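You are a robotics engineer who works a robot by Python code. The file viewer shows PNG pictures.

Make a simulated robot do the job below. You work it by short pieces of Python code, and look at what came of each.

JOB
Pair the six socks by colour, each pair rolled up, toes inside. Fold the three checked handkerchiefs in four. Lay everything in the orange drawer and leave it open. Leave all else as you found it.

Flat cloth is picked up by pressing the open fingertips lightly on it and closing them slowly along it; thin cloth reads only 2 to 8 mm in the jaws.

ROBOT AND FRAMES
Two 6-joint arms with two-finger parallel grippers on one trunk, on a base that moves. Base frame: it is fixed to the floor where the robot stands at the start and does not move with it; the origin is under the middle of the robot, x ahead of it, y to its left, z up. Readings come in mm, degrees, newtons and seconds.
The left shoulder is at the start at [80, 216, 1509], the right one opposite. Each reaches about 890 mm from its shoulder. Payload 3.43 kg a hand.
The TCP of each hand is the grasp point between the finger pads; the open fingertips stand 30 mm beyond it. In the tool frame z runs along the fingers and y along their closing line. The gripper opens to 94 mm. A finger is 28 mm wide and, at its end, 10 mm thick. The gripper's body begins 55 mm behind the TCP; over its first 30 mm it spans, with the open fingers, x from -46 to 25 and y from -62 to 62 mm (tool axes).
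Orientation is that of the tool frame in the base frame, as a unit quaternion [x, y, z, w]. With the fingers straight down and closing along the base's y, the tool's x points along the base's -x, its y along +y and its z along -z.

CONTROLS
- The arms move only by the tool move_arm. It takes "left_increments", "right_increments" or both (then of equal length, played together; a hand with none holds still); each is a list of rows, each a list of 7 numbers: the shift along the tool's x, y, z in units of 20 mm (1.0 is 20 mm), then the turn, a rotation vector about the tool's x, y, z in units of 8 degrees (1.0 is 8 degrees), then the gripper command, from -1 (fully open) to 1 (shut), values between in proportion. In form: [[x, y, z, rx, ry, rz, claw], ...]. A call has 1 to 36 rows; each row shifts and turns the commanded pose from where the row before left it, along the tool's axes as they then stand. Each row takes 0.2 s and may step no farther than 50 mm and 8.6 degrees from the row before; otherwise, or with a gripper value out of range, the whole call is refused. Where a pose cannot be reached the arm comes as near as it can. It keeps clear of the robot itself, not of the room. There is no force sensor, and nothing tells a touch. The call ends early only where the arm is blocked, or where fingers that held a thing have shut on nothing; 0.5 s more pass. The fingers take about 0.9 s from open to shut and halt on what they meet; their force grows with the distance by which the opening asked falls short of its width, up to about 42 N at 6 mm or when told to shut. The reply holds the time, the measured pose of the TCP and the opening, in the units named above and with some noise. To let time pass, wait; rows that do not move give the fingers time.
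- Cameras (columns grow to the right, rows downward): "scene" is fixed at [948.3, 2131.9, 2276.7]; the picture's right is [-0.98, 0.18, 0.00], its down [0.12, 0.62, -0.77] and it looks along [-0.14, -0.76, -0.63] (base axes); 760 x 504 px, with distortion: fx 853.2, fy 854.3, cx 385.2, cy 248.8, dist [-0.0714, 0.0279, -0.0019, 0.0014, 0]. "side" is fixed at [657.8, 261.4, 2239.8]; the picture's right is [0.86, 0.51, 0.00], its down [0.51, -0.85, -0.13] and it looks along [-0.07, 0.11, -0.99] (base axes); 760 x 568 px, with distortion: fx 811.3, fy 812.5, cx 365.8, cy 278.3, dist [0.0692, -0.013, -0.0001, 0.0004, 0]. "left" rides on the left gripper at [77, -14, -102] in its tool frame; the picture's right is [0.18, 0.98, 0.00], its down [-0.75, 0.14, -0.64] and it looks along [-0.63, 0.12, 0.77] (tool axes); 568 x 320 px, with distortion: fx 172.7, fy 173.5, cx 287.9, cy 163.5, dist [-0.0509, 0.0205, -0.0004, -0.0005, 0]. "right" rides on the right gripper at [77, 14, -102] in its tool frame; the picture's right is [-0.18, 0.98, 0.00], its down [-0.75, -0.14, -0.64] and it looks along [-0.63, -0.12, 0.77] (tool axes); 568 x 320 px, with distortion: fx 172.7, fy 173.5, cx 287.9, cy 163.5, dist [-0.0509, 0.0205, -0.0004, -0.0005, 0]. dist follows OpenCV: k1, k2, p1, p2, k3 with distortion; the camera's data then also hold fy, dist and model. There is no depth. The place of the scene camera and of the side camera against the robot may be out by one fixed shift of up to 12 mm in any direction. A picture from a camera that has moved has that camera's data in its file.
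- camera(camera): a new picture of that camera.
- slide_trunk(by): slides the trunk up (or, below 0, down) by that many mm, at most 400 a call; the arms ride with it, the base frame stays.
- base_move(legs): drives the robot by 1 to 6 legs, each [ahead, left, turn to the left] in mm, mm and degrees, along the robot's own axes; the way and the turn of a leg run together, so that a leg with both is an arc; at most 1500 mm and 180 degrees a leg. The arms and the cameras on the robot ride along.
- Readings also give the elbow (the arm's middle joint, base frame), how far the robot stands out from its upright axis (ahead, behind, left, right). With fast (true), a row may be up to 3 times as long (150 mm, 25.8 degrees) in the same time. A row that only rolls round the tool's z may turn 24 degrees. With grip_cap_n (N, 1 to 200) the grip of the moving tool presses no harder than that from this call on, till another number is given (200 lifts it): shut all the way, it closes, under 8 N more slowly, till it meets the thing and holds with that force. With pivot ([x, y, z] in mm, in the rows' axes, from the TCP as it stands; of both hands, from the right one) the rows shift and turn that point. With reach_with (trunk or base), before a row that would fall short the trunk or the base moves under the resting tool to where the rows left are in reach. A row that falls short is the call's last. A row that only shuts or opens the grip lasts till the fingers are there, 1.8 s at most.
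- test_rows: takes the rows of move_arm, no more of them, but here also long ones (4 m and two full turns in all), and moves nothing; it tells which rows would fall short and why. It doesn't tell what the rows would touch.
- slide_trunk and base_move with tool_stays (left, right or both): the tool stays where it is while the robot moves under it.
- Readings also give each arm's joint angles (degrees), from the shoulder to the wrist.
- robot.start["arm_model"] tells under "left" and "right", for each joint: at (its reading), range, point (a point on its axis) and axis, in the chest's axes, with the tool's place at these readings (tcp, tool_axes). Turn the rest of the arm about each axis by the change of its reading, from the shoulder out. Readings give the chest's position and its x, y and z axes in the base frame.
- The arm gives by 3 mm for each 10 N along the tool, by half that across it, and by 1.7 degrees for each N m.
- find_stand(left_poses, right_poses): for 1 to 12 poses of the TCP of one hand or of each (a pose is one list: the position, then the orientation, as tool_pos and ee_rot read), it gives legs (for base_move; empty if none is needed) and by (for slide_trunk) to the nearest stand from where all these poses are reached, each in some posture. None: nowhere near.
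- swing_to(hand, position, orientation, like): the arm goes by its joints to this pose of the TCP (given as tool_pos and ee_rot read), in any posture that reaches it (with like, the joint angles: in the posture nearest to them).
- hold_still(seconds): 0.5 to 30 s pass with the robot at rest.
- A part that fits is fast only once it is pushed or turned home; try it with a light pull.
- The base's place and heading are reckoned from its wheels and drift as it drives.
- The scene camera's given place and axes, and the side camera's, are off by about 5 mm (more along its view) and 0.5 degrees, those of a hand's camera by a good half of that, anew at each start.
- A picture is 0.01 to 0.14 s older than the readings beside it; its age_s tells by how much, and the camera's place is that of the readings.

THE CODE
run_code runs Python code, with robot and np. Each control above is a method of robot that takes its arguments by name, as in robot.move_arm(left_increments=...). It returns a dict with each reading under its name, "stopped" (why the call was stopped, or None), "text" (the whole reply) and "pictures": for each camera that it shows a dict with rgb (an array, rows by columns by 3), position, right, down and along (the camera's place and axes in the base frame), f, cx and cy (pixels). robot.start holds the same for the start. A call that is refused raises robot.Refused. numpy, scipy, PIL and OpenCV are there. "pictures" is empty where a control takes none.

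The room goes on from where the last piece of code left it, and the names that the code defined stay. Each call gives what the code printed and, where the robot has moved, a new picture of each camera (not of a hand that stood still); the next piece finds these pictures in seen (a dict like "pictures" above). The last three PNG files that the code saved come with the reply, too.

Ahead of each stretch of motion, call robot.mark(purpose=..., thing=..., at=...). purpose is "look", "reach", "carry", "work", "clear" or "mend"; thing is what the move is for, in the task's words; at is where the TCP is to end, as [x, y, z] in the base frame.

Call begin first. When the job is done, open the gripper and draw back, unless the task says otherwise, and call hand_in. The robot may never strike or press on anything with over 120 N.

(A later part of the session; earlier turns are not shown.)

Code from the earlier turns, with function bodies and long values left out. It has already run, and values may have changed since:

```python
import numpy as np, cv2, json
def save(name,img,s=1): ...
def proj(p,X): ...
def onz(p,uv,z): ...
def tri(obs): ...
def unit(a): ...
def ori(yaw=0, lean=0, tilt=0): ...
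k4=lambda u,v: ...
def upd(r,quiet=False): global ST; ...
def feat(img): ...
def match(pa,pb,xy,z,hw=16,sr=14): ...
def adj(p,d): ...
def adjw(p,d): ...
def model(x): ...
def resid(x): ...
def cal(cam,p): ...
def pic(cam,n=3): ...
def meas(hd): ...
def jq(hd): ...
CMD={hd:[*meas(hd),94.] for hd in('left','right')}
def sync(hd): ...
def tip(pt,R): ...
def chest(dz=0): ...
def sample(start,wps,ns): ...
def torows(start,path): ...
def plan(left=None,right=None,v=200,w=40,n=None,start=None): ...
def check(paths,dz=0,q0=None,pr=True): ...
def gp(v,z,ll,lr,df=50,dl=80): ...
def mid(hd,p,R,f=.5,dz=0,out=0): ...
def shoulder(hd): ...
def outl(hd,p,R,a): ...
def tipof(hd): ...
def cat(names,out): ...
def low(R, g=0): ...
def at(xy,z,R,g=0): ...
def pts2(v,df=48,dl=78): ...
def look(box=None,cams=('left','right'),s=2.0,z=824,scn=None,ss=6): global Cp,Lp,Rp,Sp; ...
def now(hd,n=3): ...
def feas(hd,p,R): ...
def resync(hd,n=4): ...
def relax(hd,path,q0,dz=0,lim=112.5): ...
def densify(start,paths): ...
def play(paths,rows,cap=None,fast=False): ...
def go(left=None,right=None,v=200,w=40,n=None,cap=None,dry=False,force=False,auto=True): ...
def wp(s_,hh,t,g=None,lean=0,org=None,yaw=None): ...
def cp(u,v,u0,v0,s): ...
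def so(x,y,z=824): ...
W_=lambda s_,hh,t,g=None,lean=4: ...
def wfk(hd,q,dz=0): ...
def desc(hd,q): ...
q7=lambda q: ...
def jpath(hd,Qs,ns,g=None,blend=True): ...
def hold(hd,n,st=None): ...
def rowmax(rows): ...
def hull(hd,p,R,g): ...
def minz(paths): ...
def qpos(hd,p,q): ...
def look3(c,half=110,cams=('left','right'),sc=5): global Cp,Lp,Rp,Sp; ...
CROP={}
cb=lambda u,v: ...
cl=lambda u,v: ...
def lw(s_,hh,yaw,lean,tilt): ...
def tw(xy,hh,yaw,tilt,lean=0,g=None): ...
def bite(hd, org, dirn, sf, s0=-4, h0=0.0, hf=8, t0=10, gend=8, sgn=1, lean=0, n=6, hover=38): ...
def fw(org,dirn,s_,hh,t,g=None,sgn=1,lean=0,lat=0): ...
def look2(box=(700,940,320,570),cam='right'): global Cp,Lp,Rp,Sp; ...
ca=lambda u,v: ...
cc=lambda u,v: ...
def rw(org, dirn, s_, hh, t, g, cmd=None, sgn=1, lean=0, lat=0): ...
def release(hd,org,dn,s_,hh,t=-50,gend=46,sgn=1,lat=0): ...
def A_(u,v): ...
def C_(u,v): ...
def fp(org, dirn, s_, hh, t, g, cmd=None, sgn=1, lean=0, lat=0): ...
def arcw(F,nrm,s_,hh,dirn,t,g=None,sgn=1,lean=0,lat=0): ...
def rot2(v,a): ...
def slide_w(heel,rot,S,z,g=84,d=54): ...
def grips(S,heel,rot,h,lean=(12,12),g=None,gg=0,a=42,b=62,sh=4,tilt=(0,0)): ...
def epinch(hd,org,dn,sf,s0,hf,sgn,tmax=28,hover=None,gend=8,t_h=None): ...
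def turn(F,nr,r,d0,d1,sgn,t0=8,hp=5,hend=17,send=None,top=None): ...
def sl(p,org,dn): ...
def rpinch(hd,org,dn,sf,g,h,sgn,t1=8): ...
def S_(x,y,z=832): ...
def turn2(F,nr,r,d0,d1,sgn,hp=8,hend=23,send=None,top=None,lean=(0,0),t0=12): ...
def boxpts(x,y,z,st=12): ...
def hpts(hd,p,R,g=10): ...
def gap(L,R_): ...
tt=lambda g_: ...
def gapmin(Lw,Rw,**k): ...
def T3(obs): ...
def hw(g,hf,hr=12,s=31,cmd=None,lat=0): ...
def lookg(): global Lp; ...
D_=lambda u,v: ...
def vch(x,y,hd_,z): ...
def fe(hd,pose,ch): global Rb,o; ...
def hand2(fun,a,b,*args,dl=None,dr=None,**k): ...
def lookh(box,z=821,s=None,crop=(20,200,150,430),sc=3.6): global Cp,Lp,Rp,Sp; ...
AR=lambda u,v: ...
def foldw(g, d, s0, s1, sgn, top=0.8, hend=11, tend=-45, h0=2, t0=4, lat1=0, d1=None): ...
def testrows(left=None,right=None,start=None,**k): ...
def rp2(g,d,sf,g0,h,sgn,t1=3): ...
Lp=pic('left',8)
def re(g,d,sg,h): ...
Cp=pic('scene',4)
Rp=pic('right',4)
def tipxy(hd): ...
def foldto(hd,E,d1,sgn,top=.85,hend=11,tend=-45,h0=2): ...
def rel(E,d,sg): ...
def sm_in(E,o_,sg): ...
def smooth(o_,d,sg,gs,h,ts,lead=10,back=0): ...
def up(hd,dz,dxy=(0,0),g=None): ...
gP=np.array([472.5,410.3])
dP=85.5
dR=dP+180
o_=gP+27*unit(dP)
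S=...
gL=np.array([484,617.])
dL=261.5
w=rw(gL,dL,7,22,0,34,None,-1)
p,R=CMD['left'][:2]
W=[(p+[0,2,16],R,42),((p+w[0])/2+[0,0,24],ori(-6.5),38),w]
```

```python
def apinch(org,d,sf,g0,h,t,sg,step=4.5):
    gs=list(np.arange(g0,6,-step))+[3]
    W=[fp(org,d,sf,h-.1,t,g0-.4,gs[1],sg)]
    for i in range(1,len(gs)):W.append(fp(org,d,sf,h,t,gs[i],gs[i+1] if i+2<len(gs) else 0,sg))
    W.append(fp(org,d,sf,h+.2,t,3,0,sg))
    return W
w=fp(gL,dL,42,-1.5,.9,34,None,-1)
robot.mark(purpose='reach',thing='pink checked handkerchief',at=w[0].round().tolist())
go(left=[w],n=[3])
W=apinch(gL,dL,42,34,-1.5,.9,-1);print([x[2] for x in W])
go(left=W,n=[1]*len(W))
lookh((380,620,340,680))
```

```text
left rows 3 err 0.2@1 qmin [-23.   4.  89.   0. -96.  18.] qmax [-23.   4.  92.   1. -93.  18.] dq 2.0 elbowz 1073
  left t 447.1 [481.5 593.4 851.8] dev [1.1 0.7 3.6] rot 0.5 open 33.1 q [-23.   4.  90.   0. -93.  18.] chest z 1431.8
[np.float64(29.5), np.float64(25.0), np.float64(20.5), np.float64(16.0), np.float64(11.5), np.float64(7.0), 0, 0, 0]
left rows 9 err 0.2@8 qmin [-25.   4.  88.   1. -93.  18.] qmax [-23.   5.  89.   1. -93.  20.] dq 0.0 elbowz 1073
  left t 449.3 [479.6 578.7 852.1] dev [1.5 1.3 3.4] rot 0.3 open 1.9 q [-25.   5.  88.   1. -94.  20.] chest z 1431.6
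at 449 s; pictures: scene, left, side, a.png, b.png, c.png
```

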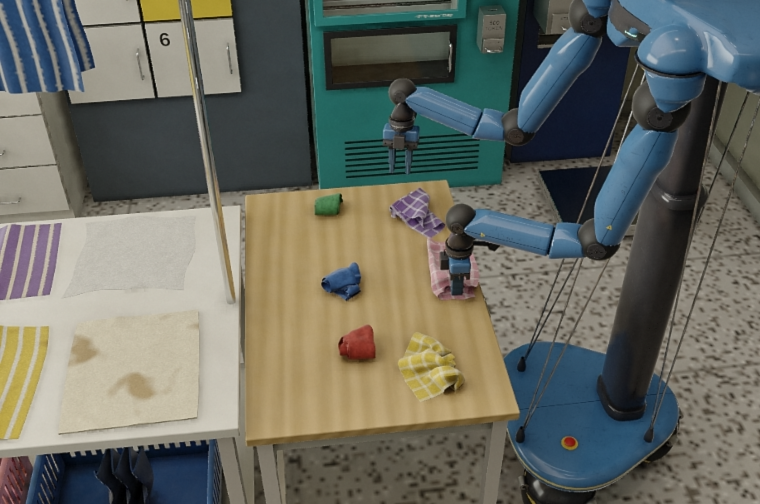

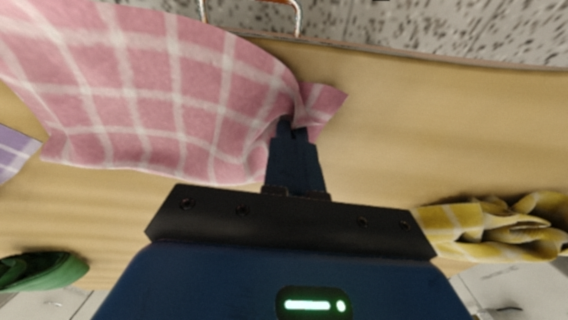

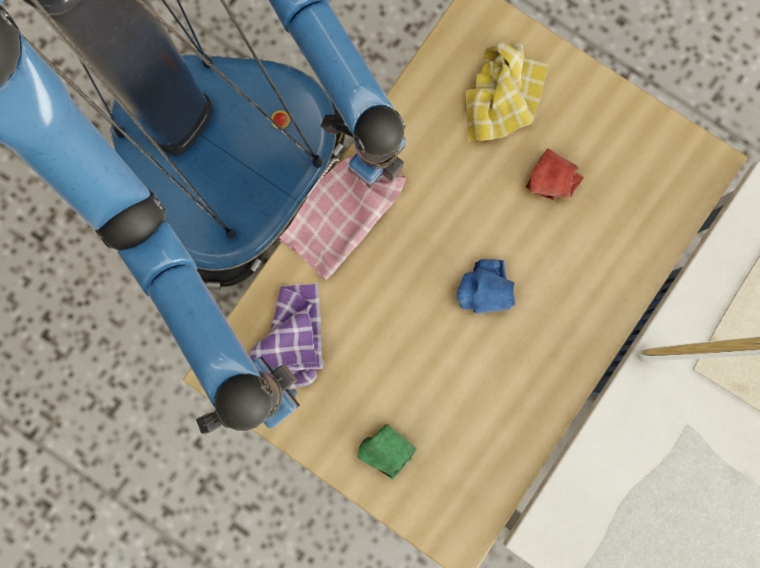

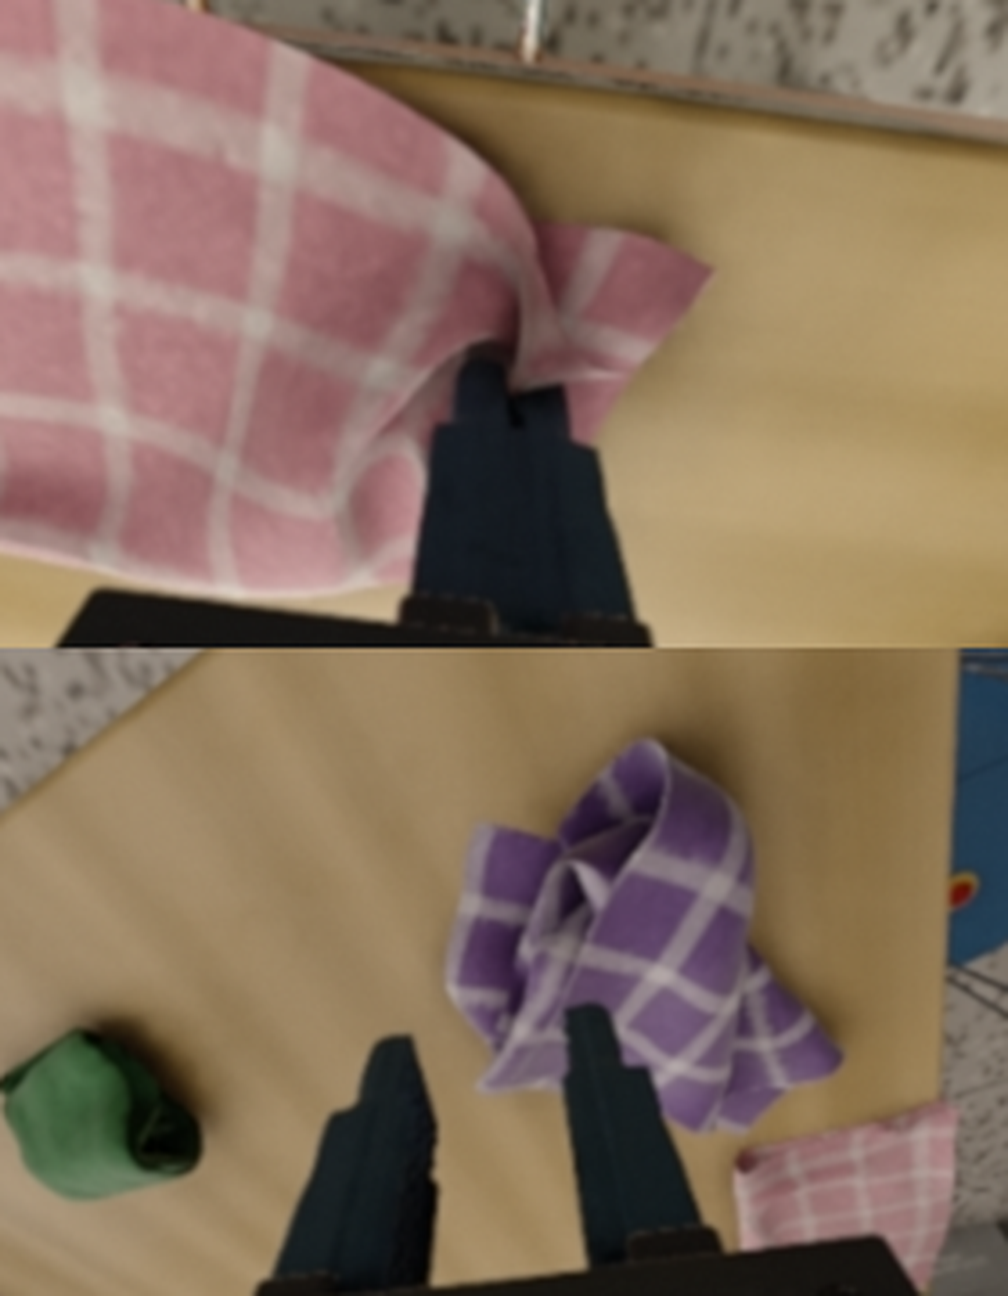

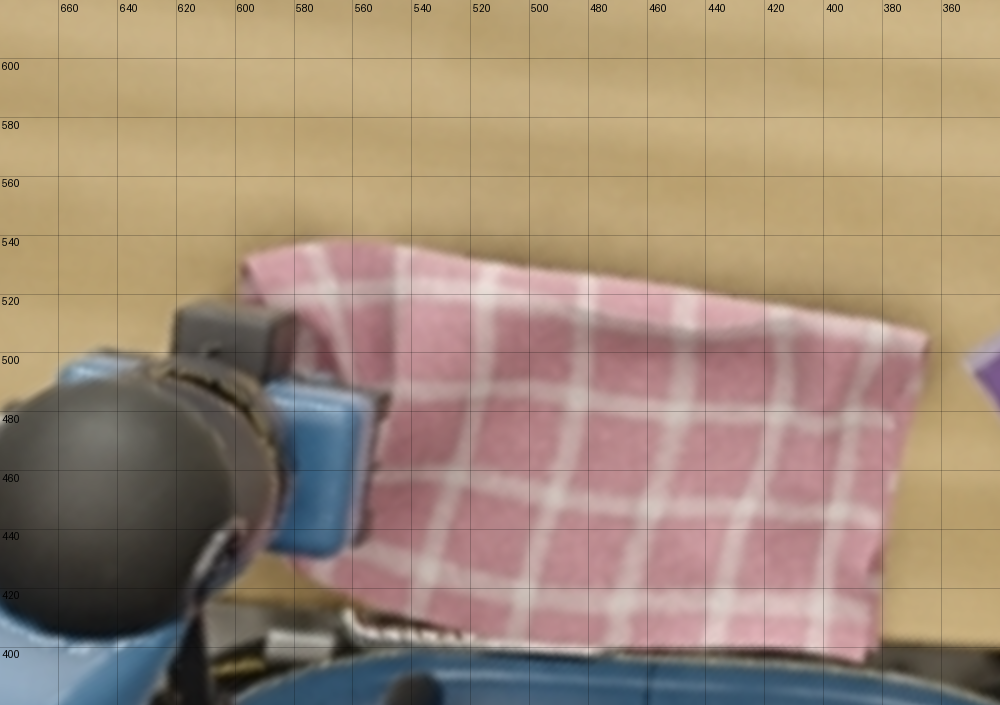

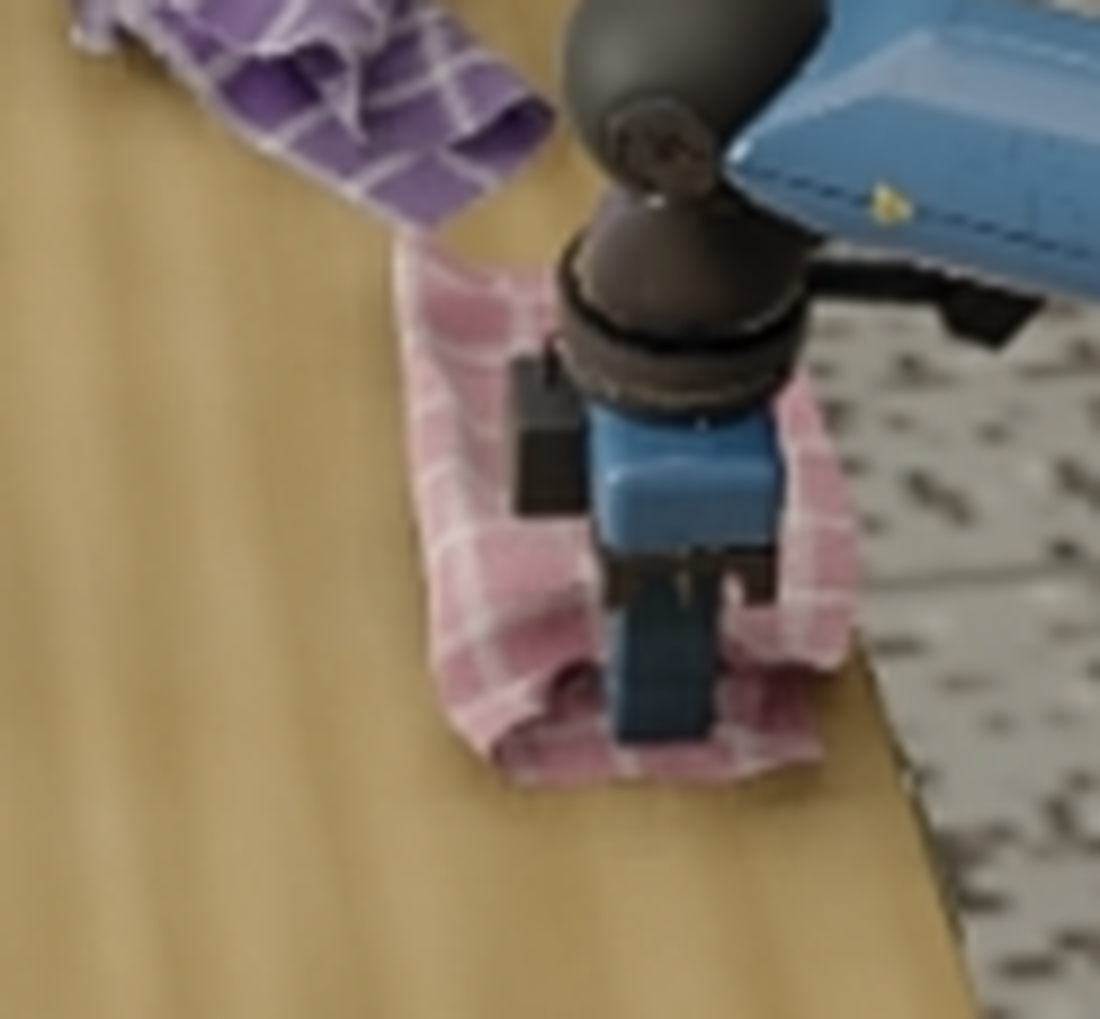

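```python
a0=tipxy('left');print(a0)
W=[fp(a0,dL,4,16,-2,2,0,-1),fp(a0,dL,20,42,-8,2,0,-1)]
robot.mark(purpose='work',thing='pink checked handkerchief',at=W[-1][0].round().tolist())
go(left=W,n=[2,2])
lookh((380,620,340,680))
```

```text
[478.  576.9]
left rows 4 err 0.3@1 qmin [ -32.    5.   89.   -7. -103.   21.] qmax [-26.   8.  91.  -1. -94.  26.] dq 4.0 elbowz 1074
  left t 450.6 [475.4 554.1 892.7] dev [0.8 0.1 0.9] rot 0.2 open 1.9 q [ -32.    8.   92.   -7. -103.   26.] chest z 1431.6
at 451 s; pictures: scene, left, side, a.png, b.png, c.png
```

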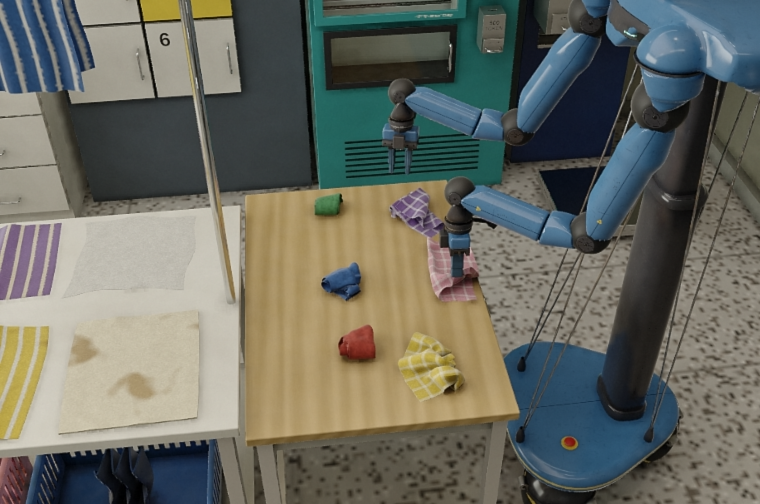

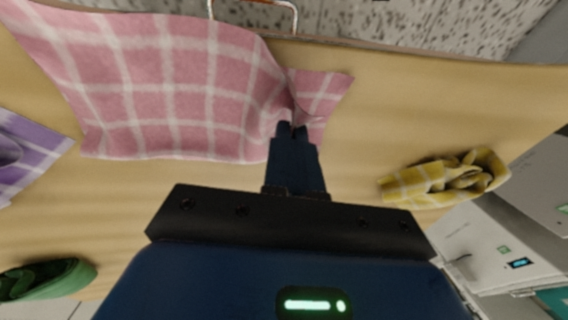

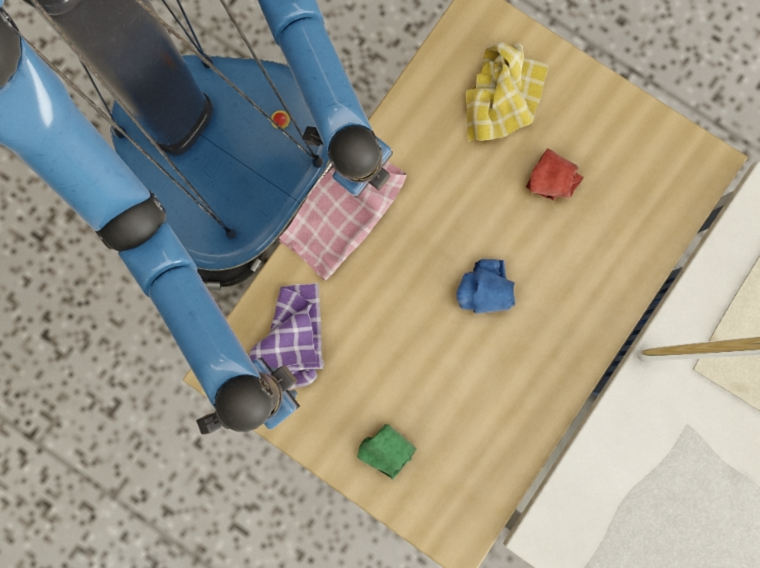

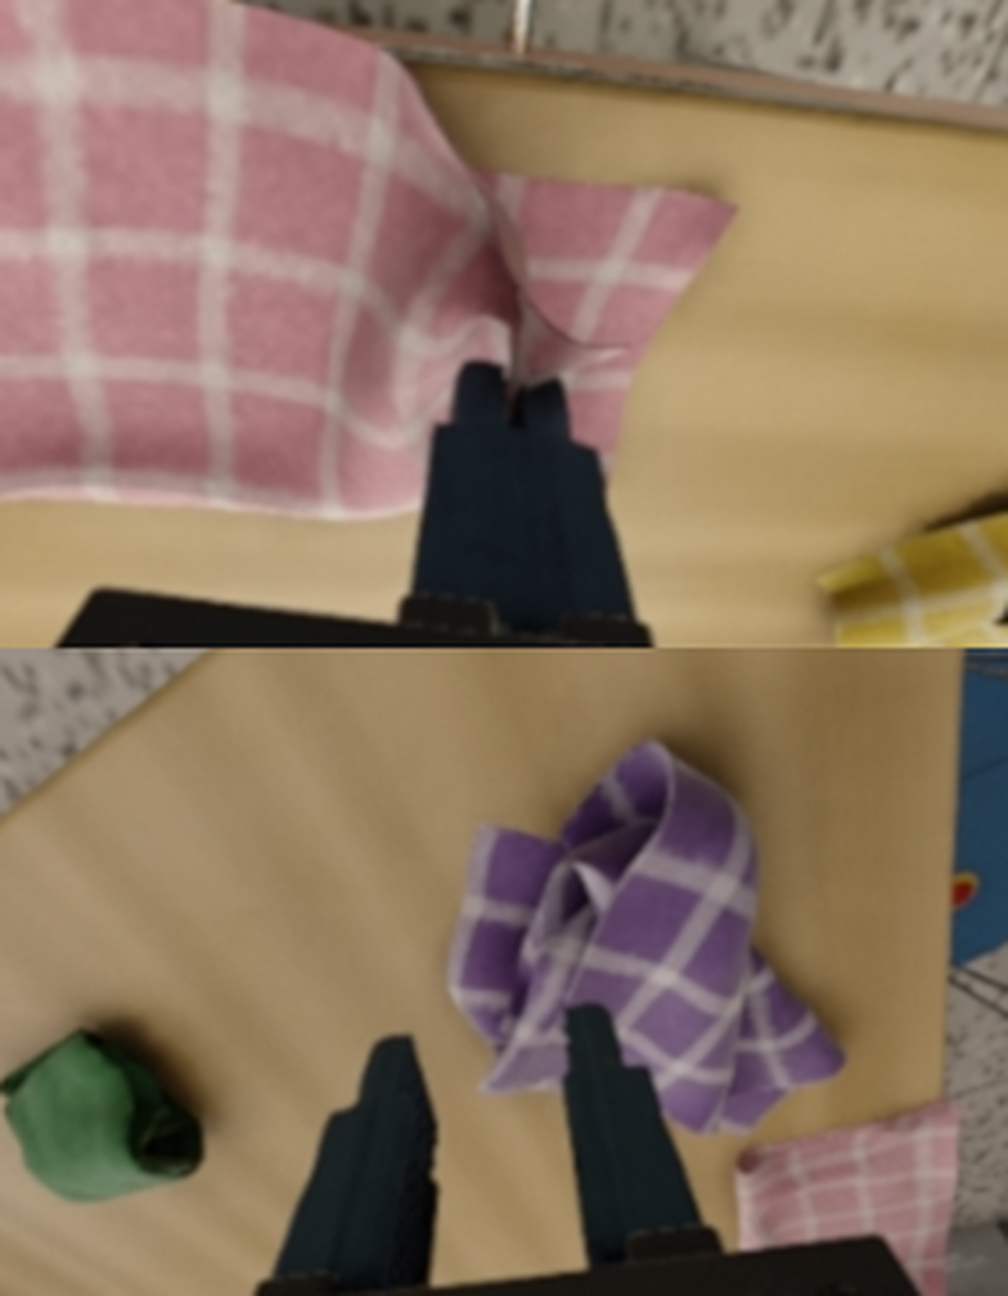

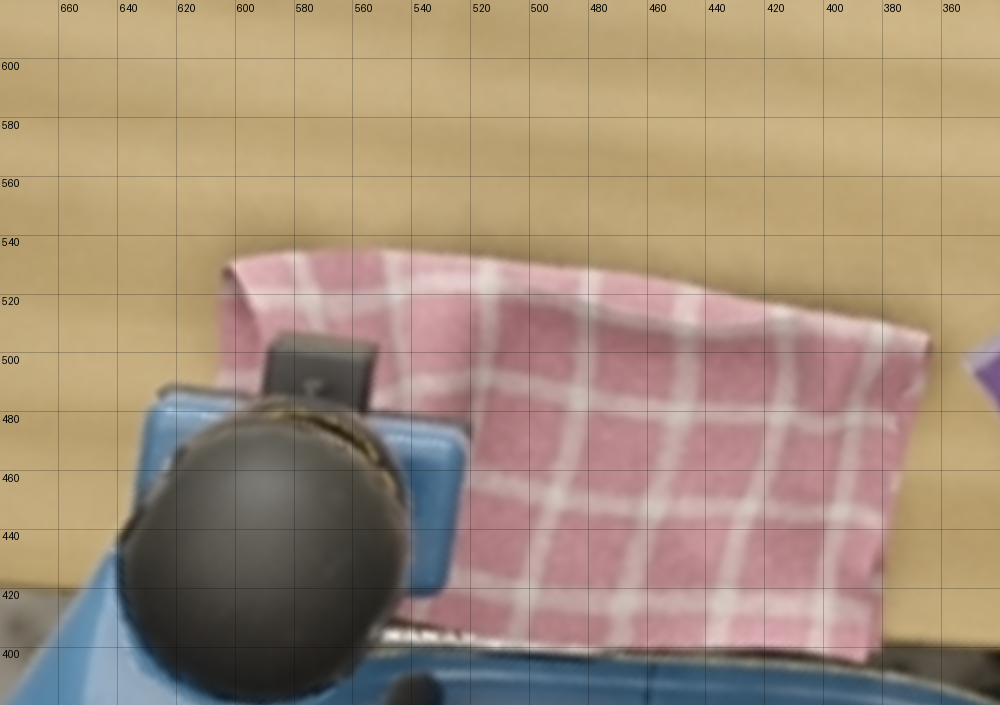

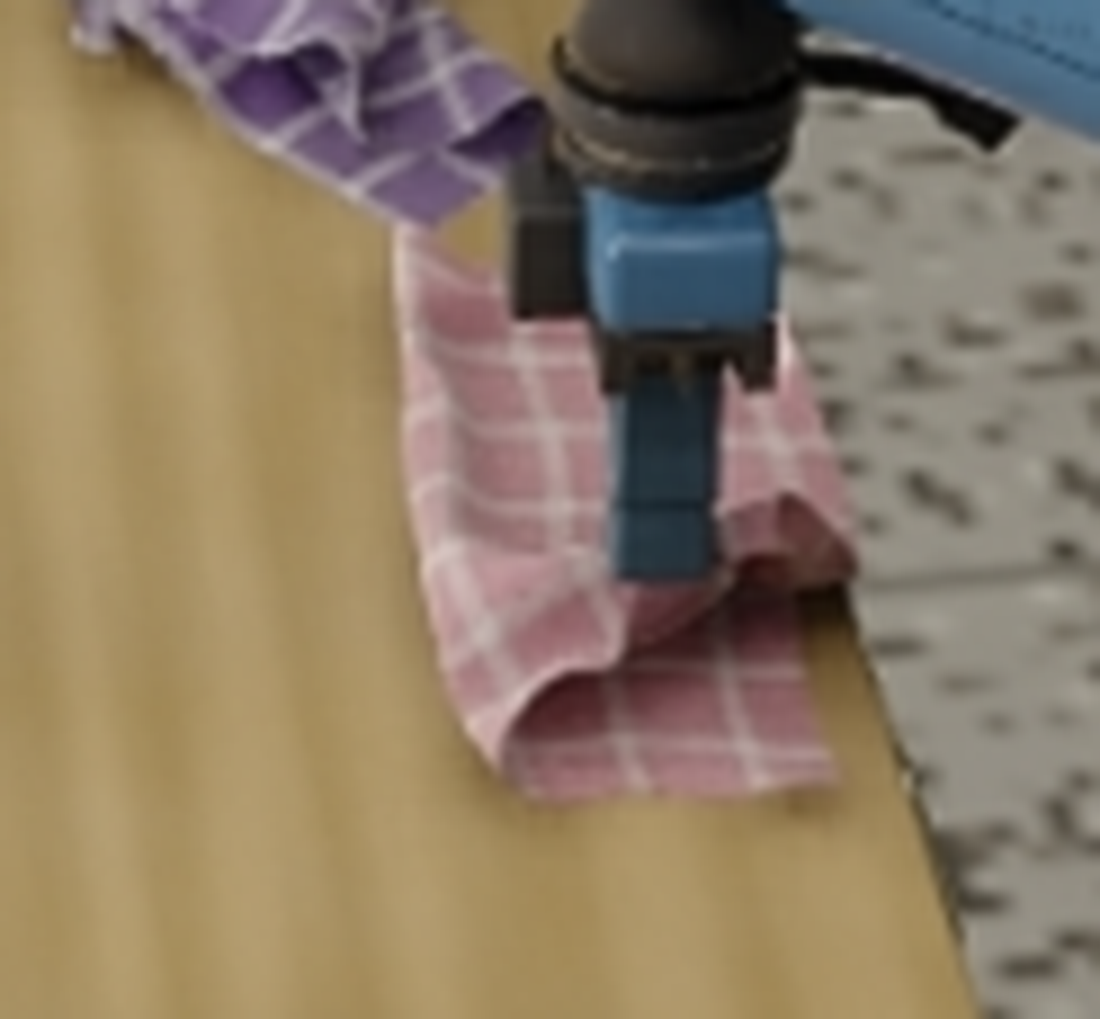

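```python
for nm,pts,z in (('bottom left edge',[(738,207),(700,270),(632,375),(615,455)],821.5),('bottom near edge',[(660,188),(510,176)],821.5),('fold',[(400,515),(220,503),(0,497)],830),('top near',[(230,2),(380,48)],830)):
    print(nm,[onz(Lp,A_(*q),z)[:2].round(1).tolist() for q in pts])
print('scene',[onz(Cp,C_(*q),822)[:2].round(1).tolist() for q in [(838,790),(530,798),(800,600)]])
print('top corner',tri([(Lp,A_(620,350)),(Cp,C_(785,495))]) if True else 0)
print(tipxy('left'))
save('a.png',Lp['rgb'][40:170,220:370],7)
u,v=proj(Cp,np.array([478,570,850.])).astype(int);save('b.png',Cp['rgb'][v-45:v+40,u-45:u+45],12)
```

```text
bottom left edge [[440.1, 627.3], [456.9, 620.7], [489.4, 606.6], [519.8, 606.1]]
bottom near edge [[435.9, 604.3], [433.6, 565.0]]
fold [[533.4, 532.0], [523.9, 476.7], [516.7, 415.2]]
top near [[401.6, 507.6], [408.1, 535.5]]
scene [[434.8, 619.9], [520.4, 606.8], [424.3, 540.1]]
top corner (array([443.4, 573.6, 893.9]), [np.float64(1.2), np.float64(1.2)])
[475.2 558.1]
at 451 s; pictures: a.png, b.png
```

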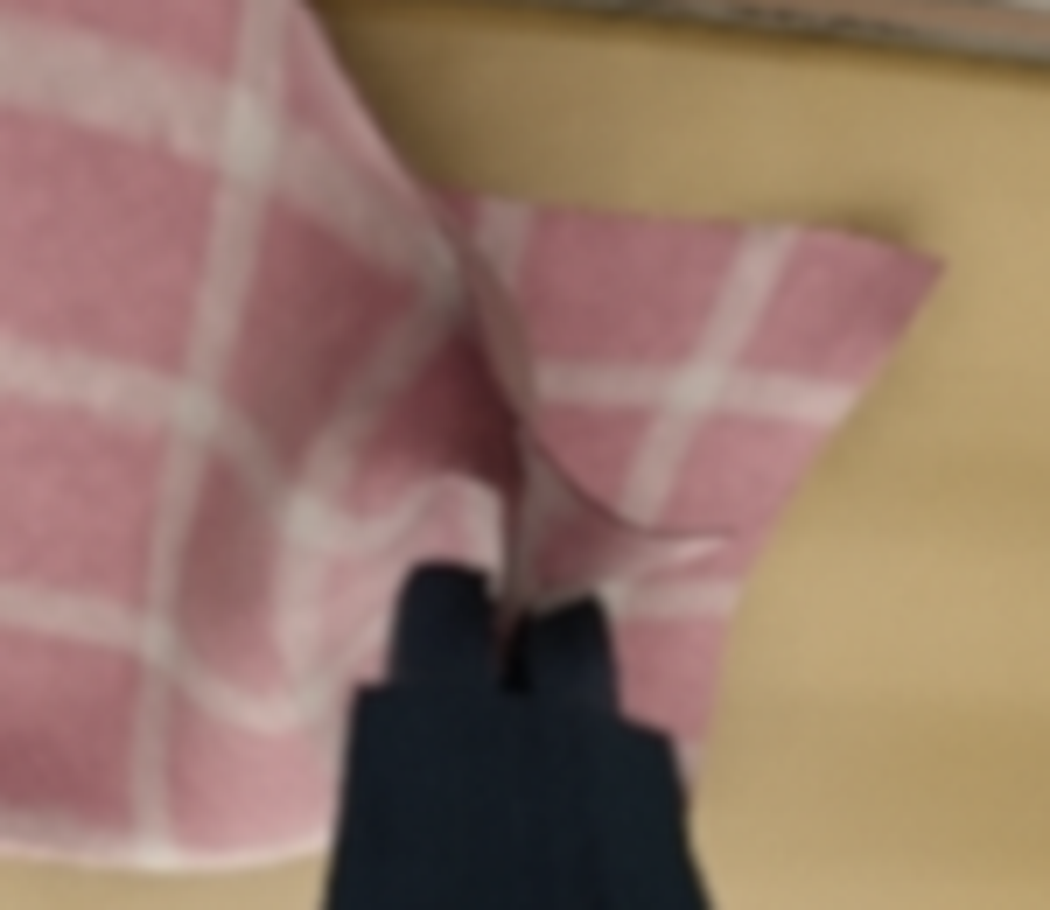

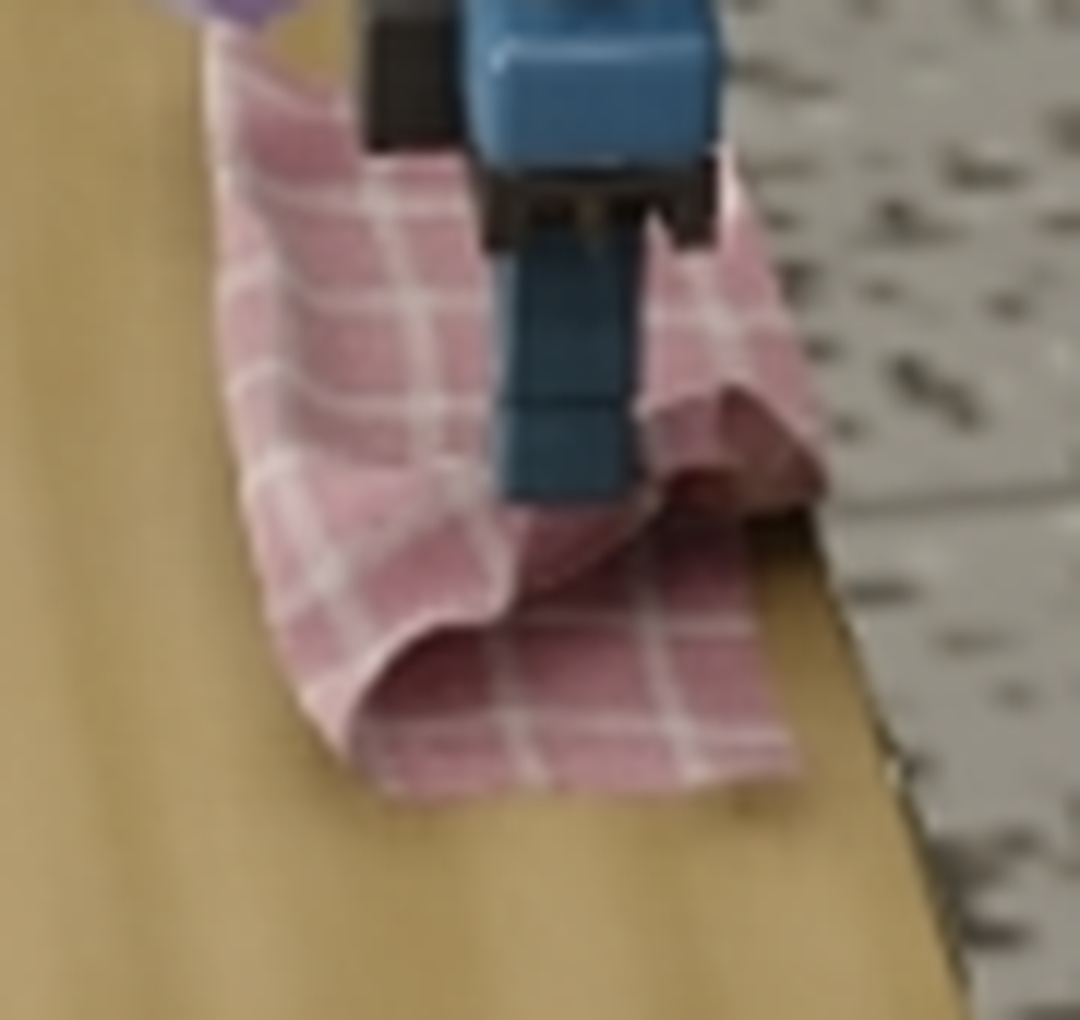

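```python
E=np.array([502,588.])
Lw=[fp((492,570),dL,0,36,5,2,0,-1),fp((503,584),dL,0,19,22,2,0,-1),fp(E,dL,0,8,32,2,0,-1),fp(E,dL,0,16,34,20,26,-1),fp(E,dL,-22,30,38,28,30,-1),fp((480,655),dL,0,46,42,40,44,-1)]
pr,Rr=CMD['right'][:2]
hv=rw((556,580),172,0,55,0,40,None,1)
Rw=[(pr+(hv[0]-pr)*f+[0,0,dz],ori(70+12*f,8*(1-f)),34+6*f) for f,dz in((.08,0),(.22,5),(.36,10),(.52,14),(.74,12))]+[hv]
nn=[2,2,2,2,2,3]
print(gapmin(Lw,Rw,n=nn));print(go(left=Lw,right=Rw,n=nn,dry=True))
```

```text
[251. 257. 258. 255. 249. 236. 218. 192. 165. 143. 124. 104.  78.  53.  43.]
left rows 15 err 0.2@11 qmin [ -28.    3.   82.   -1. -101.  -15.] qmax [ 13.   7.  93.  40. -89.  22.] dq 6.0 elbowz 1072
right rows 15 err 0.3@0 qmin [ -34.   11.   75.   -0. -108.  -91.] qmax [ 20.  22.  97.   8. -97. -51.] dq 7.0 elbowz 1084
True
at 451 s; pictures: none, as the robot has not moved
```

```python
robot.mark(purpose='mend',thing='pink checked handkerchief',at=Lw[2][0].round().tolist())
go(left=Lw,right=Rw,n=nn)
lookh((380,620,340,680))
```

```text
left rows 15 err 0.2@11 qmin [ -28.    3.   82.   -1. -101.  -15.] qmax [ 13.   7.  93.  40. -89.  22.] dq 6.0 elbowz 1072
right rows 15 err 0.3@0 qmin [ -34.   11.   75.   -0. -108.  -91.] qmax [ 20.  22.  97.   8. -97. -51.] dq 7.0 elbowz 1084
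  left t 454.0 [485.9 690.3 875.7] dev [0.7 0.7 0.8] rot 0.4 open 43.6 q [  13.    3.   86.   40. -101.  -15.] chest z 1431.6
  right t 454.0 [536.  581.2 907.2] dev [-0.2 -1.6  2.2] rot 0.2 open 40.2 q [-34.  22.  76.  -0. -97. -52.] chest z 1431.6
at 454 s; pictures: scene, right, left, side, a.png, b.png, c.png
```

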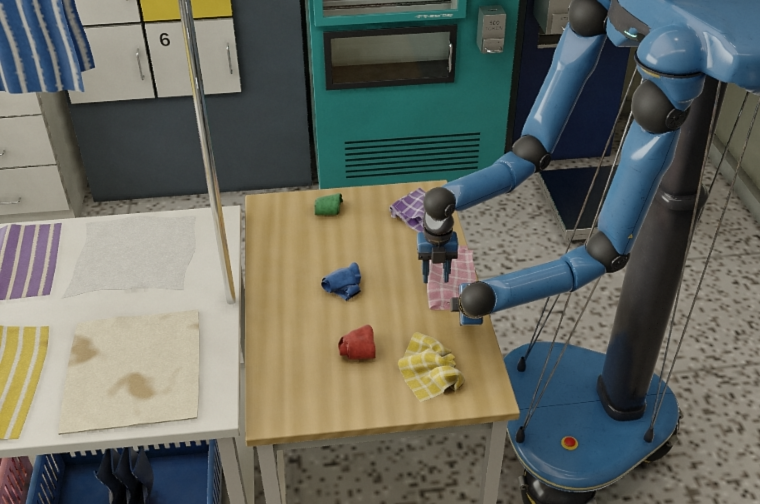

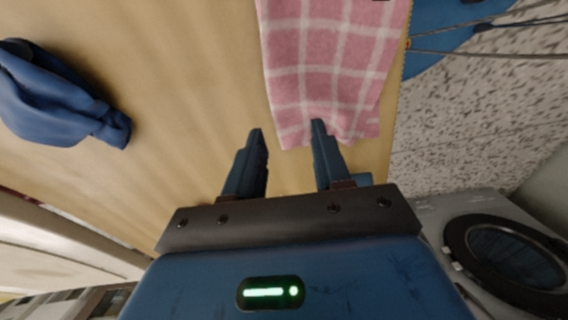

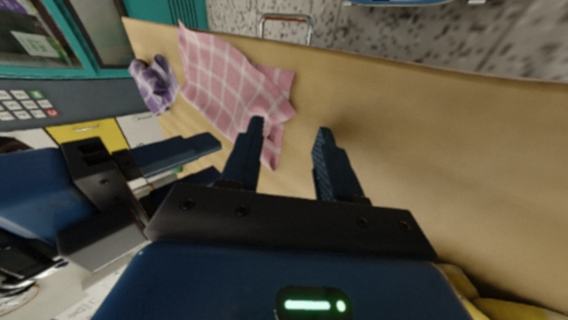

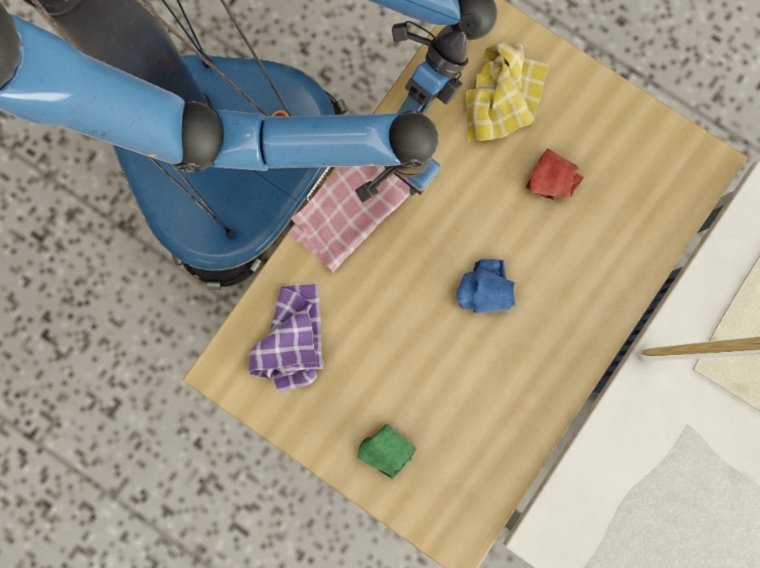

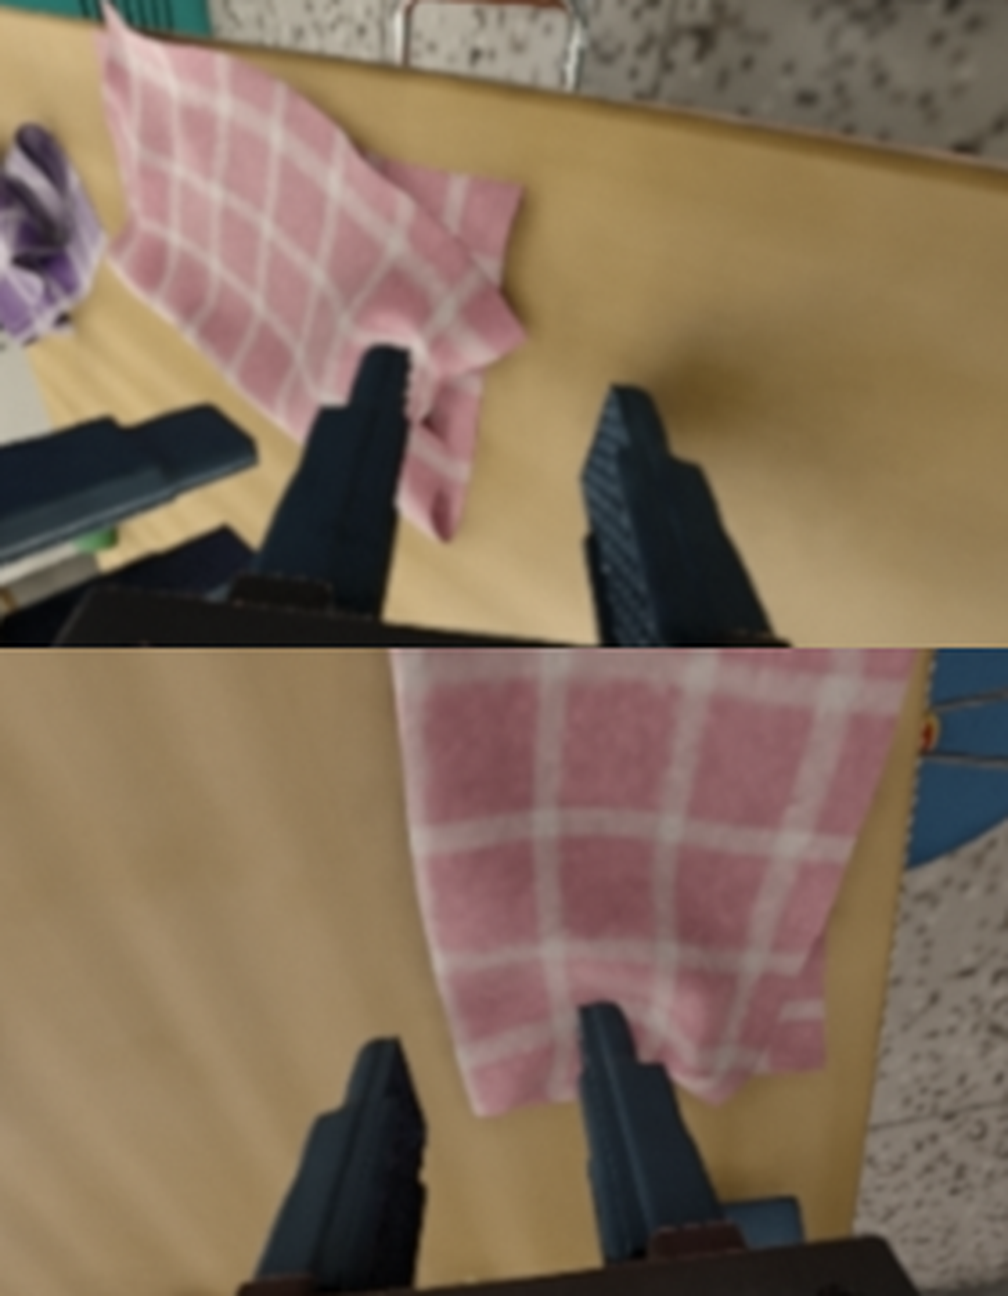

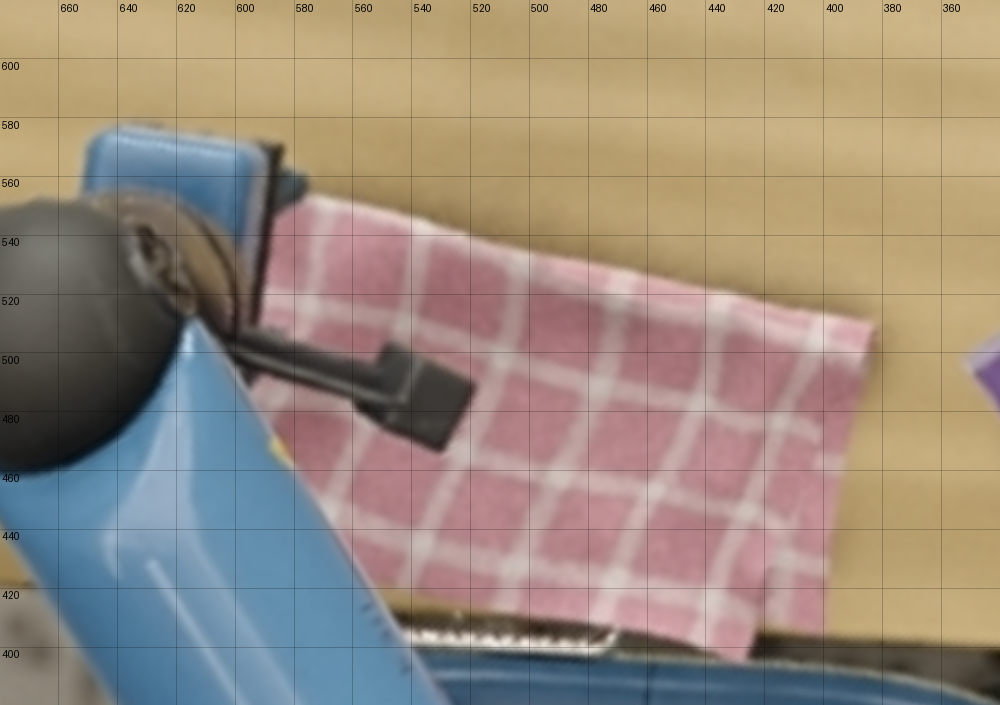

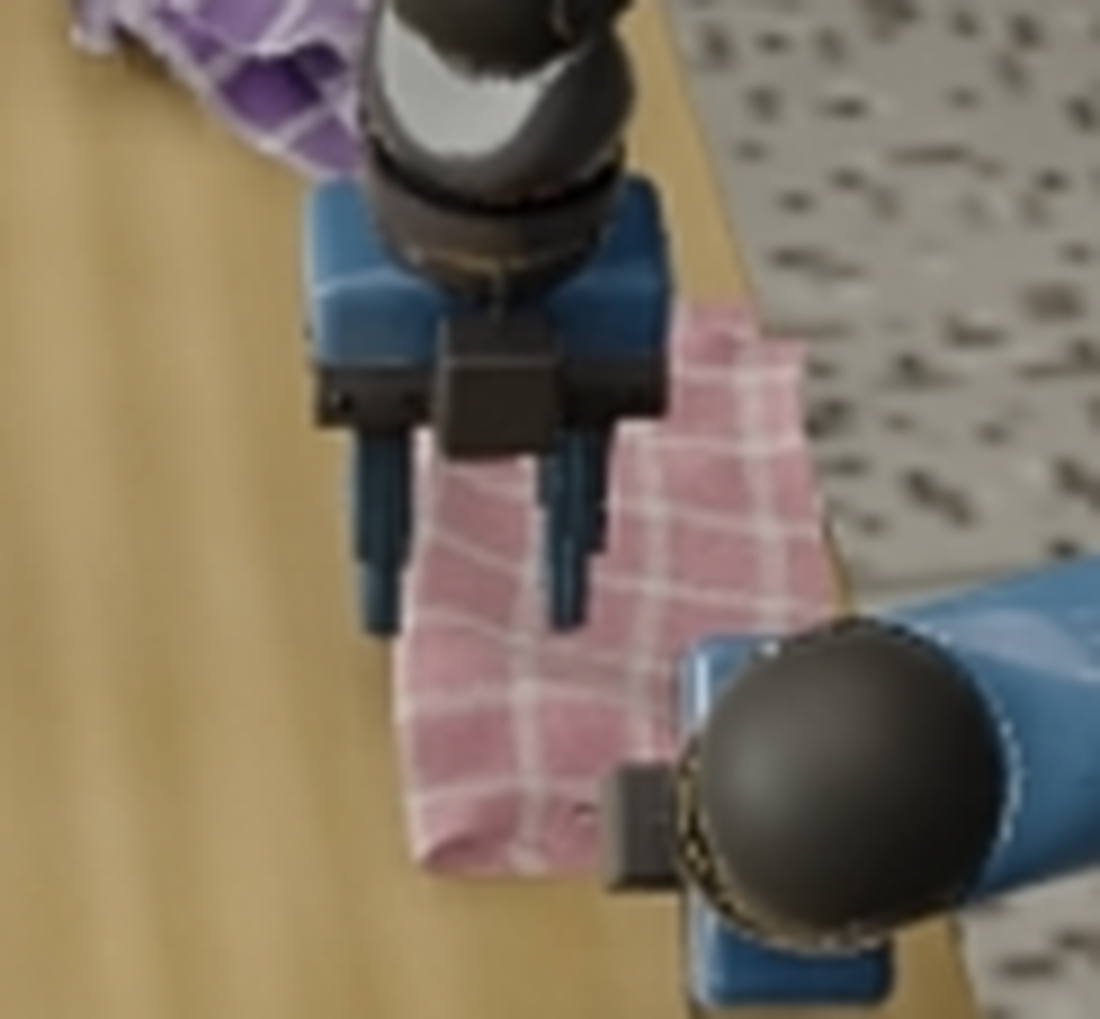

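```python
save('a.png',Lp['rgb'][50:180,215:330],8);CROP['a']=(215,50,8)
save('b.png',Rp['rgb'][70:170,250:400],7)
u,v=proj(Cp,np.array([495,610,825.])).astype(int);save('c.png',Cp['rgb'][v-25:v+18,u-30:u+35],16)
```

```text
at 454 s; pictures: a.png, b.png, c.png
```

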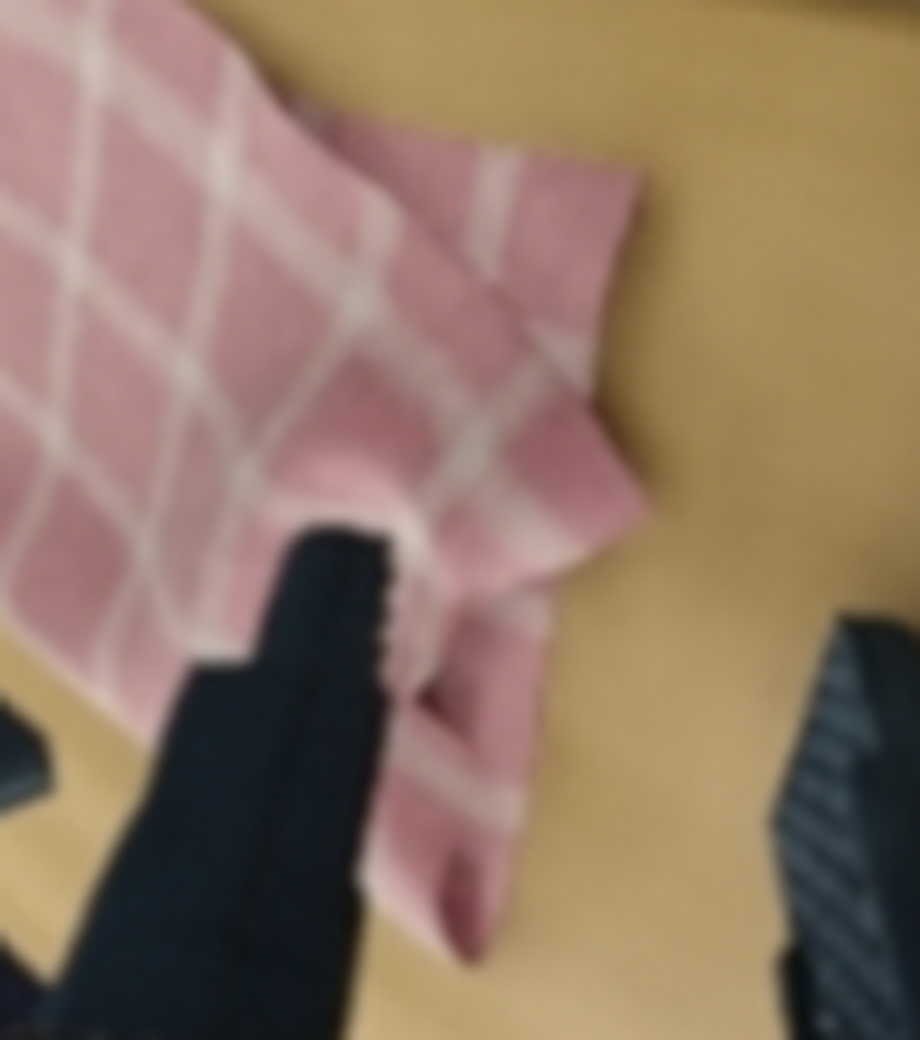

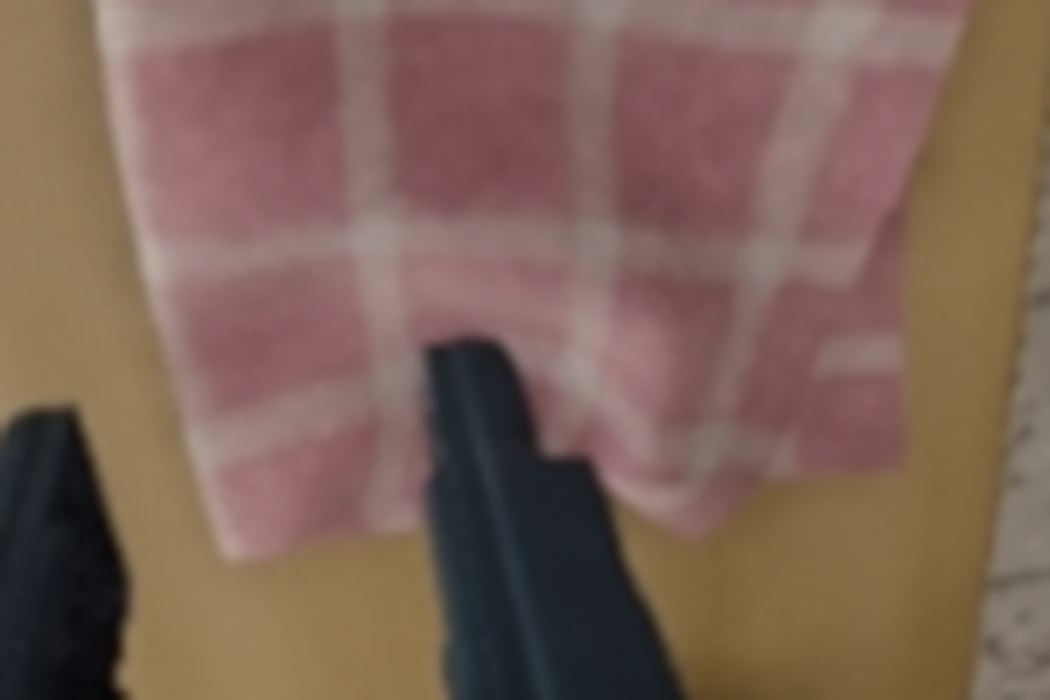

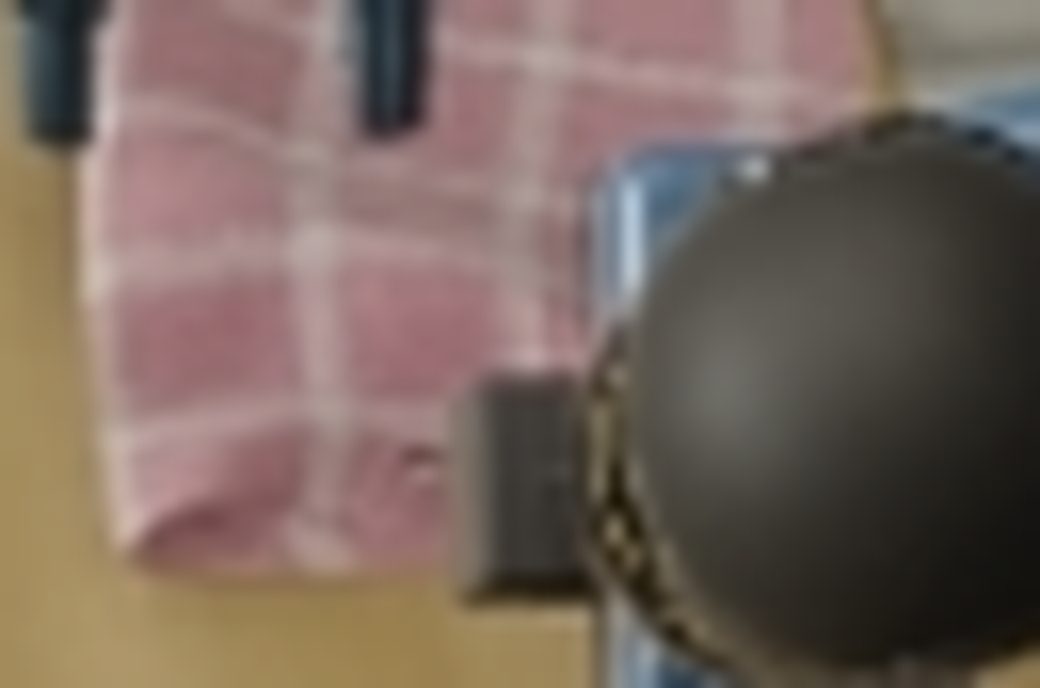

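```python
RB=lambda u,v:cp(u,v,250,70,7)
print('fold corner',tri([(Lp,A_(472,965)),(Rp,RB(232,560))]))
print('top corner A',tri([(Lp,A_(650,510)),(Rp,RB(695,542))]))
print('bottom corner',tri([(Lp,A_(642,176)),(Rp,RB(903,467))]))
print('fold line R',[onz(Rp,RB(*q),828)[:2].round(1).tolist() for q in [(228,555),(190,440),(148,280),(115,130),(100,10)]])
print('bottom edge L',[onz(Lp,A_(*q),821.5)[:2].round(1).tolist() for q in [(642,176),(595,380),(552,600),(522,810),(490,950)]])
print(tipxy('right'))
```

```text
fold corner (array([558.4, 627.1, 825.9]), [np.float64(0.6), np.float64(0.6)])
top corner A (array([475.6, 652.8, 822.4]), [np.float64(0.5), np.float64(0.5)])
bottom corner (array([438.3, 647.8, 822.9]), [np.float64(0.2), np.float64(0.2)])
fold line R [[558.8, 624.8], [556.9, 600.3], [553.0, 571.8], [549.1, 549.3], [544.8, 534.0]]
bottom edge L [[438.3, 646.6], [461.8, 641.6], [492.2, 636.5], [527.3, 632.8], [556.8, 627.0]]
[536.2 582.8]
at 454 s; pictures: none, as the robot has not moved
```

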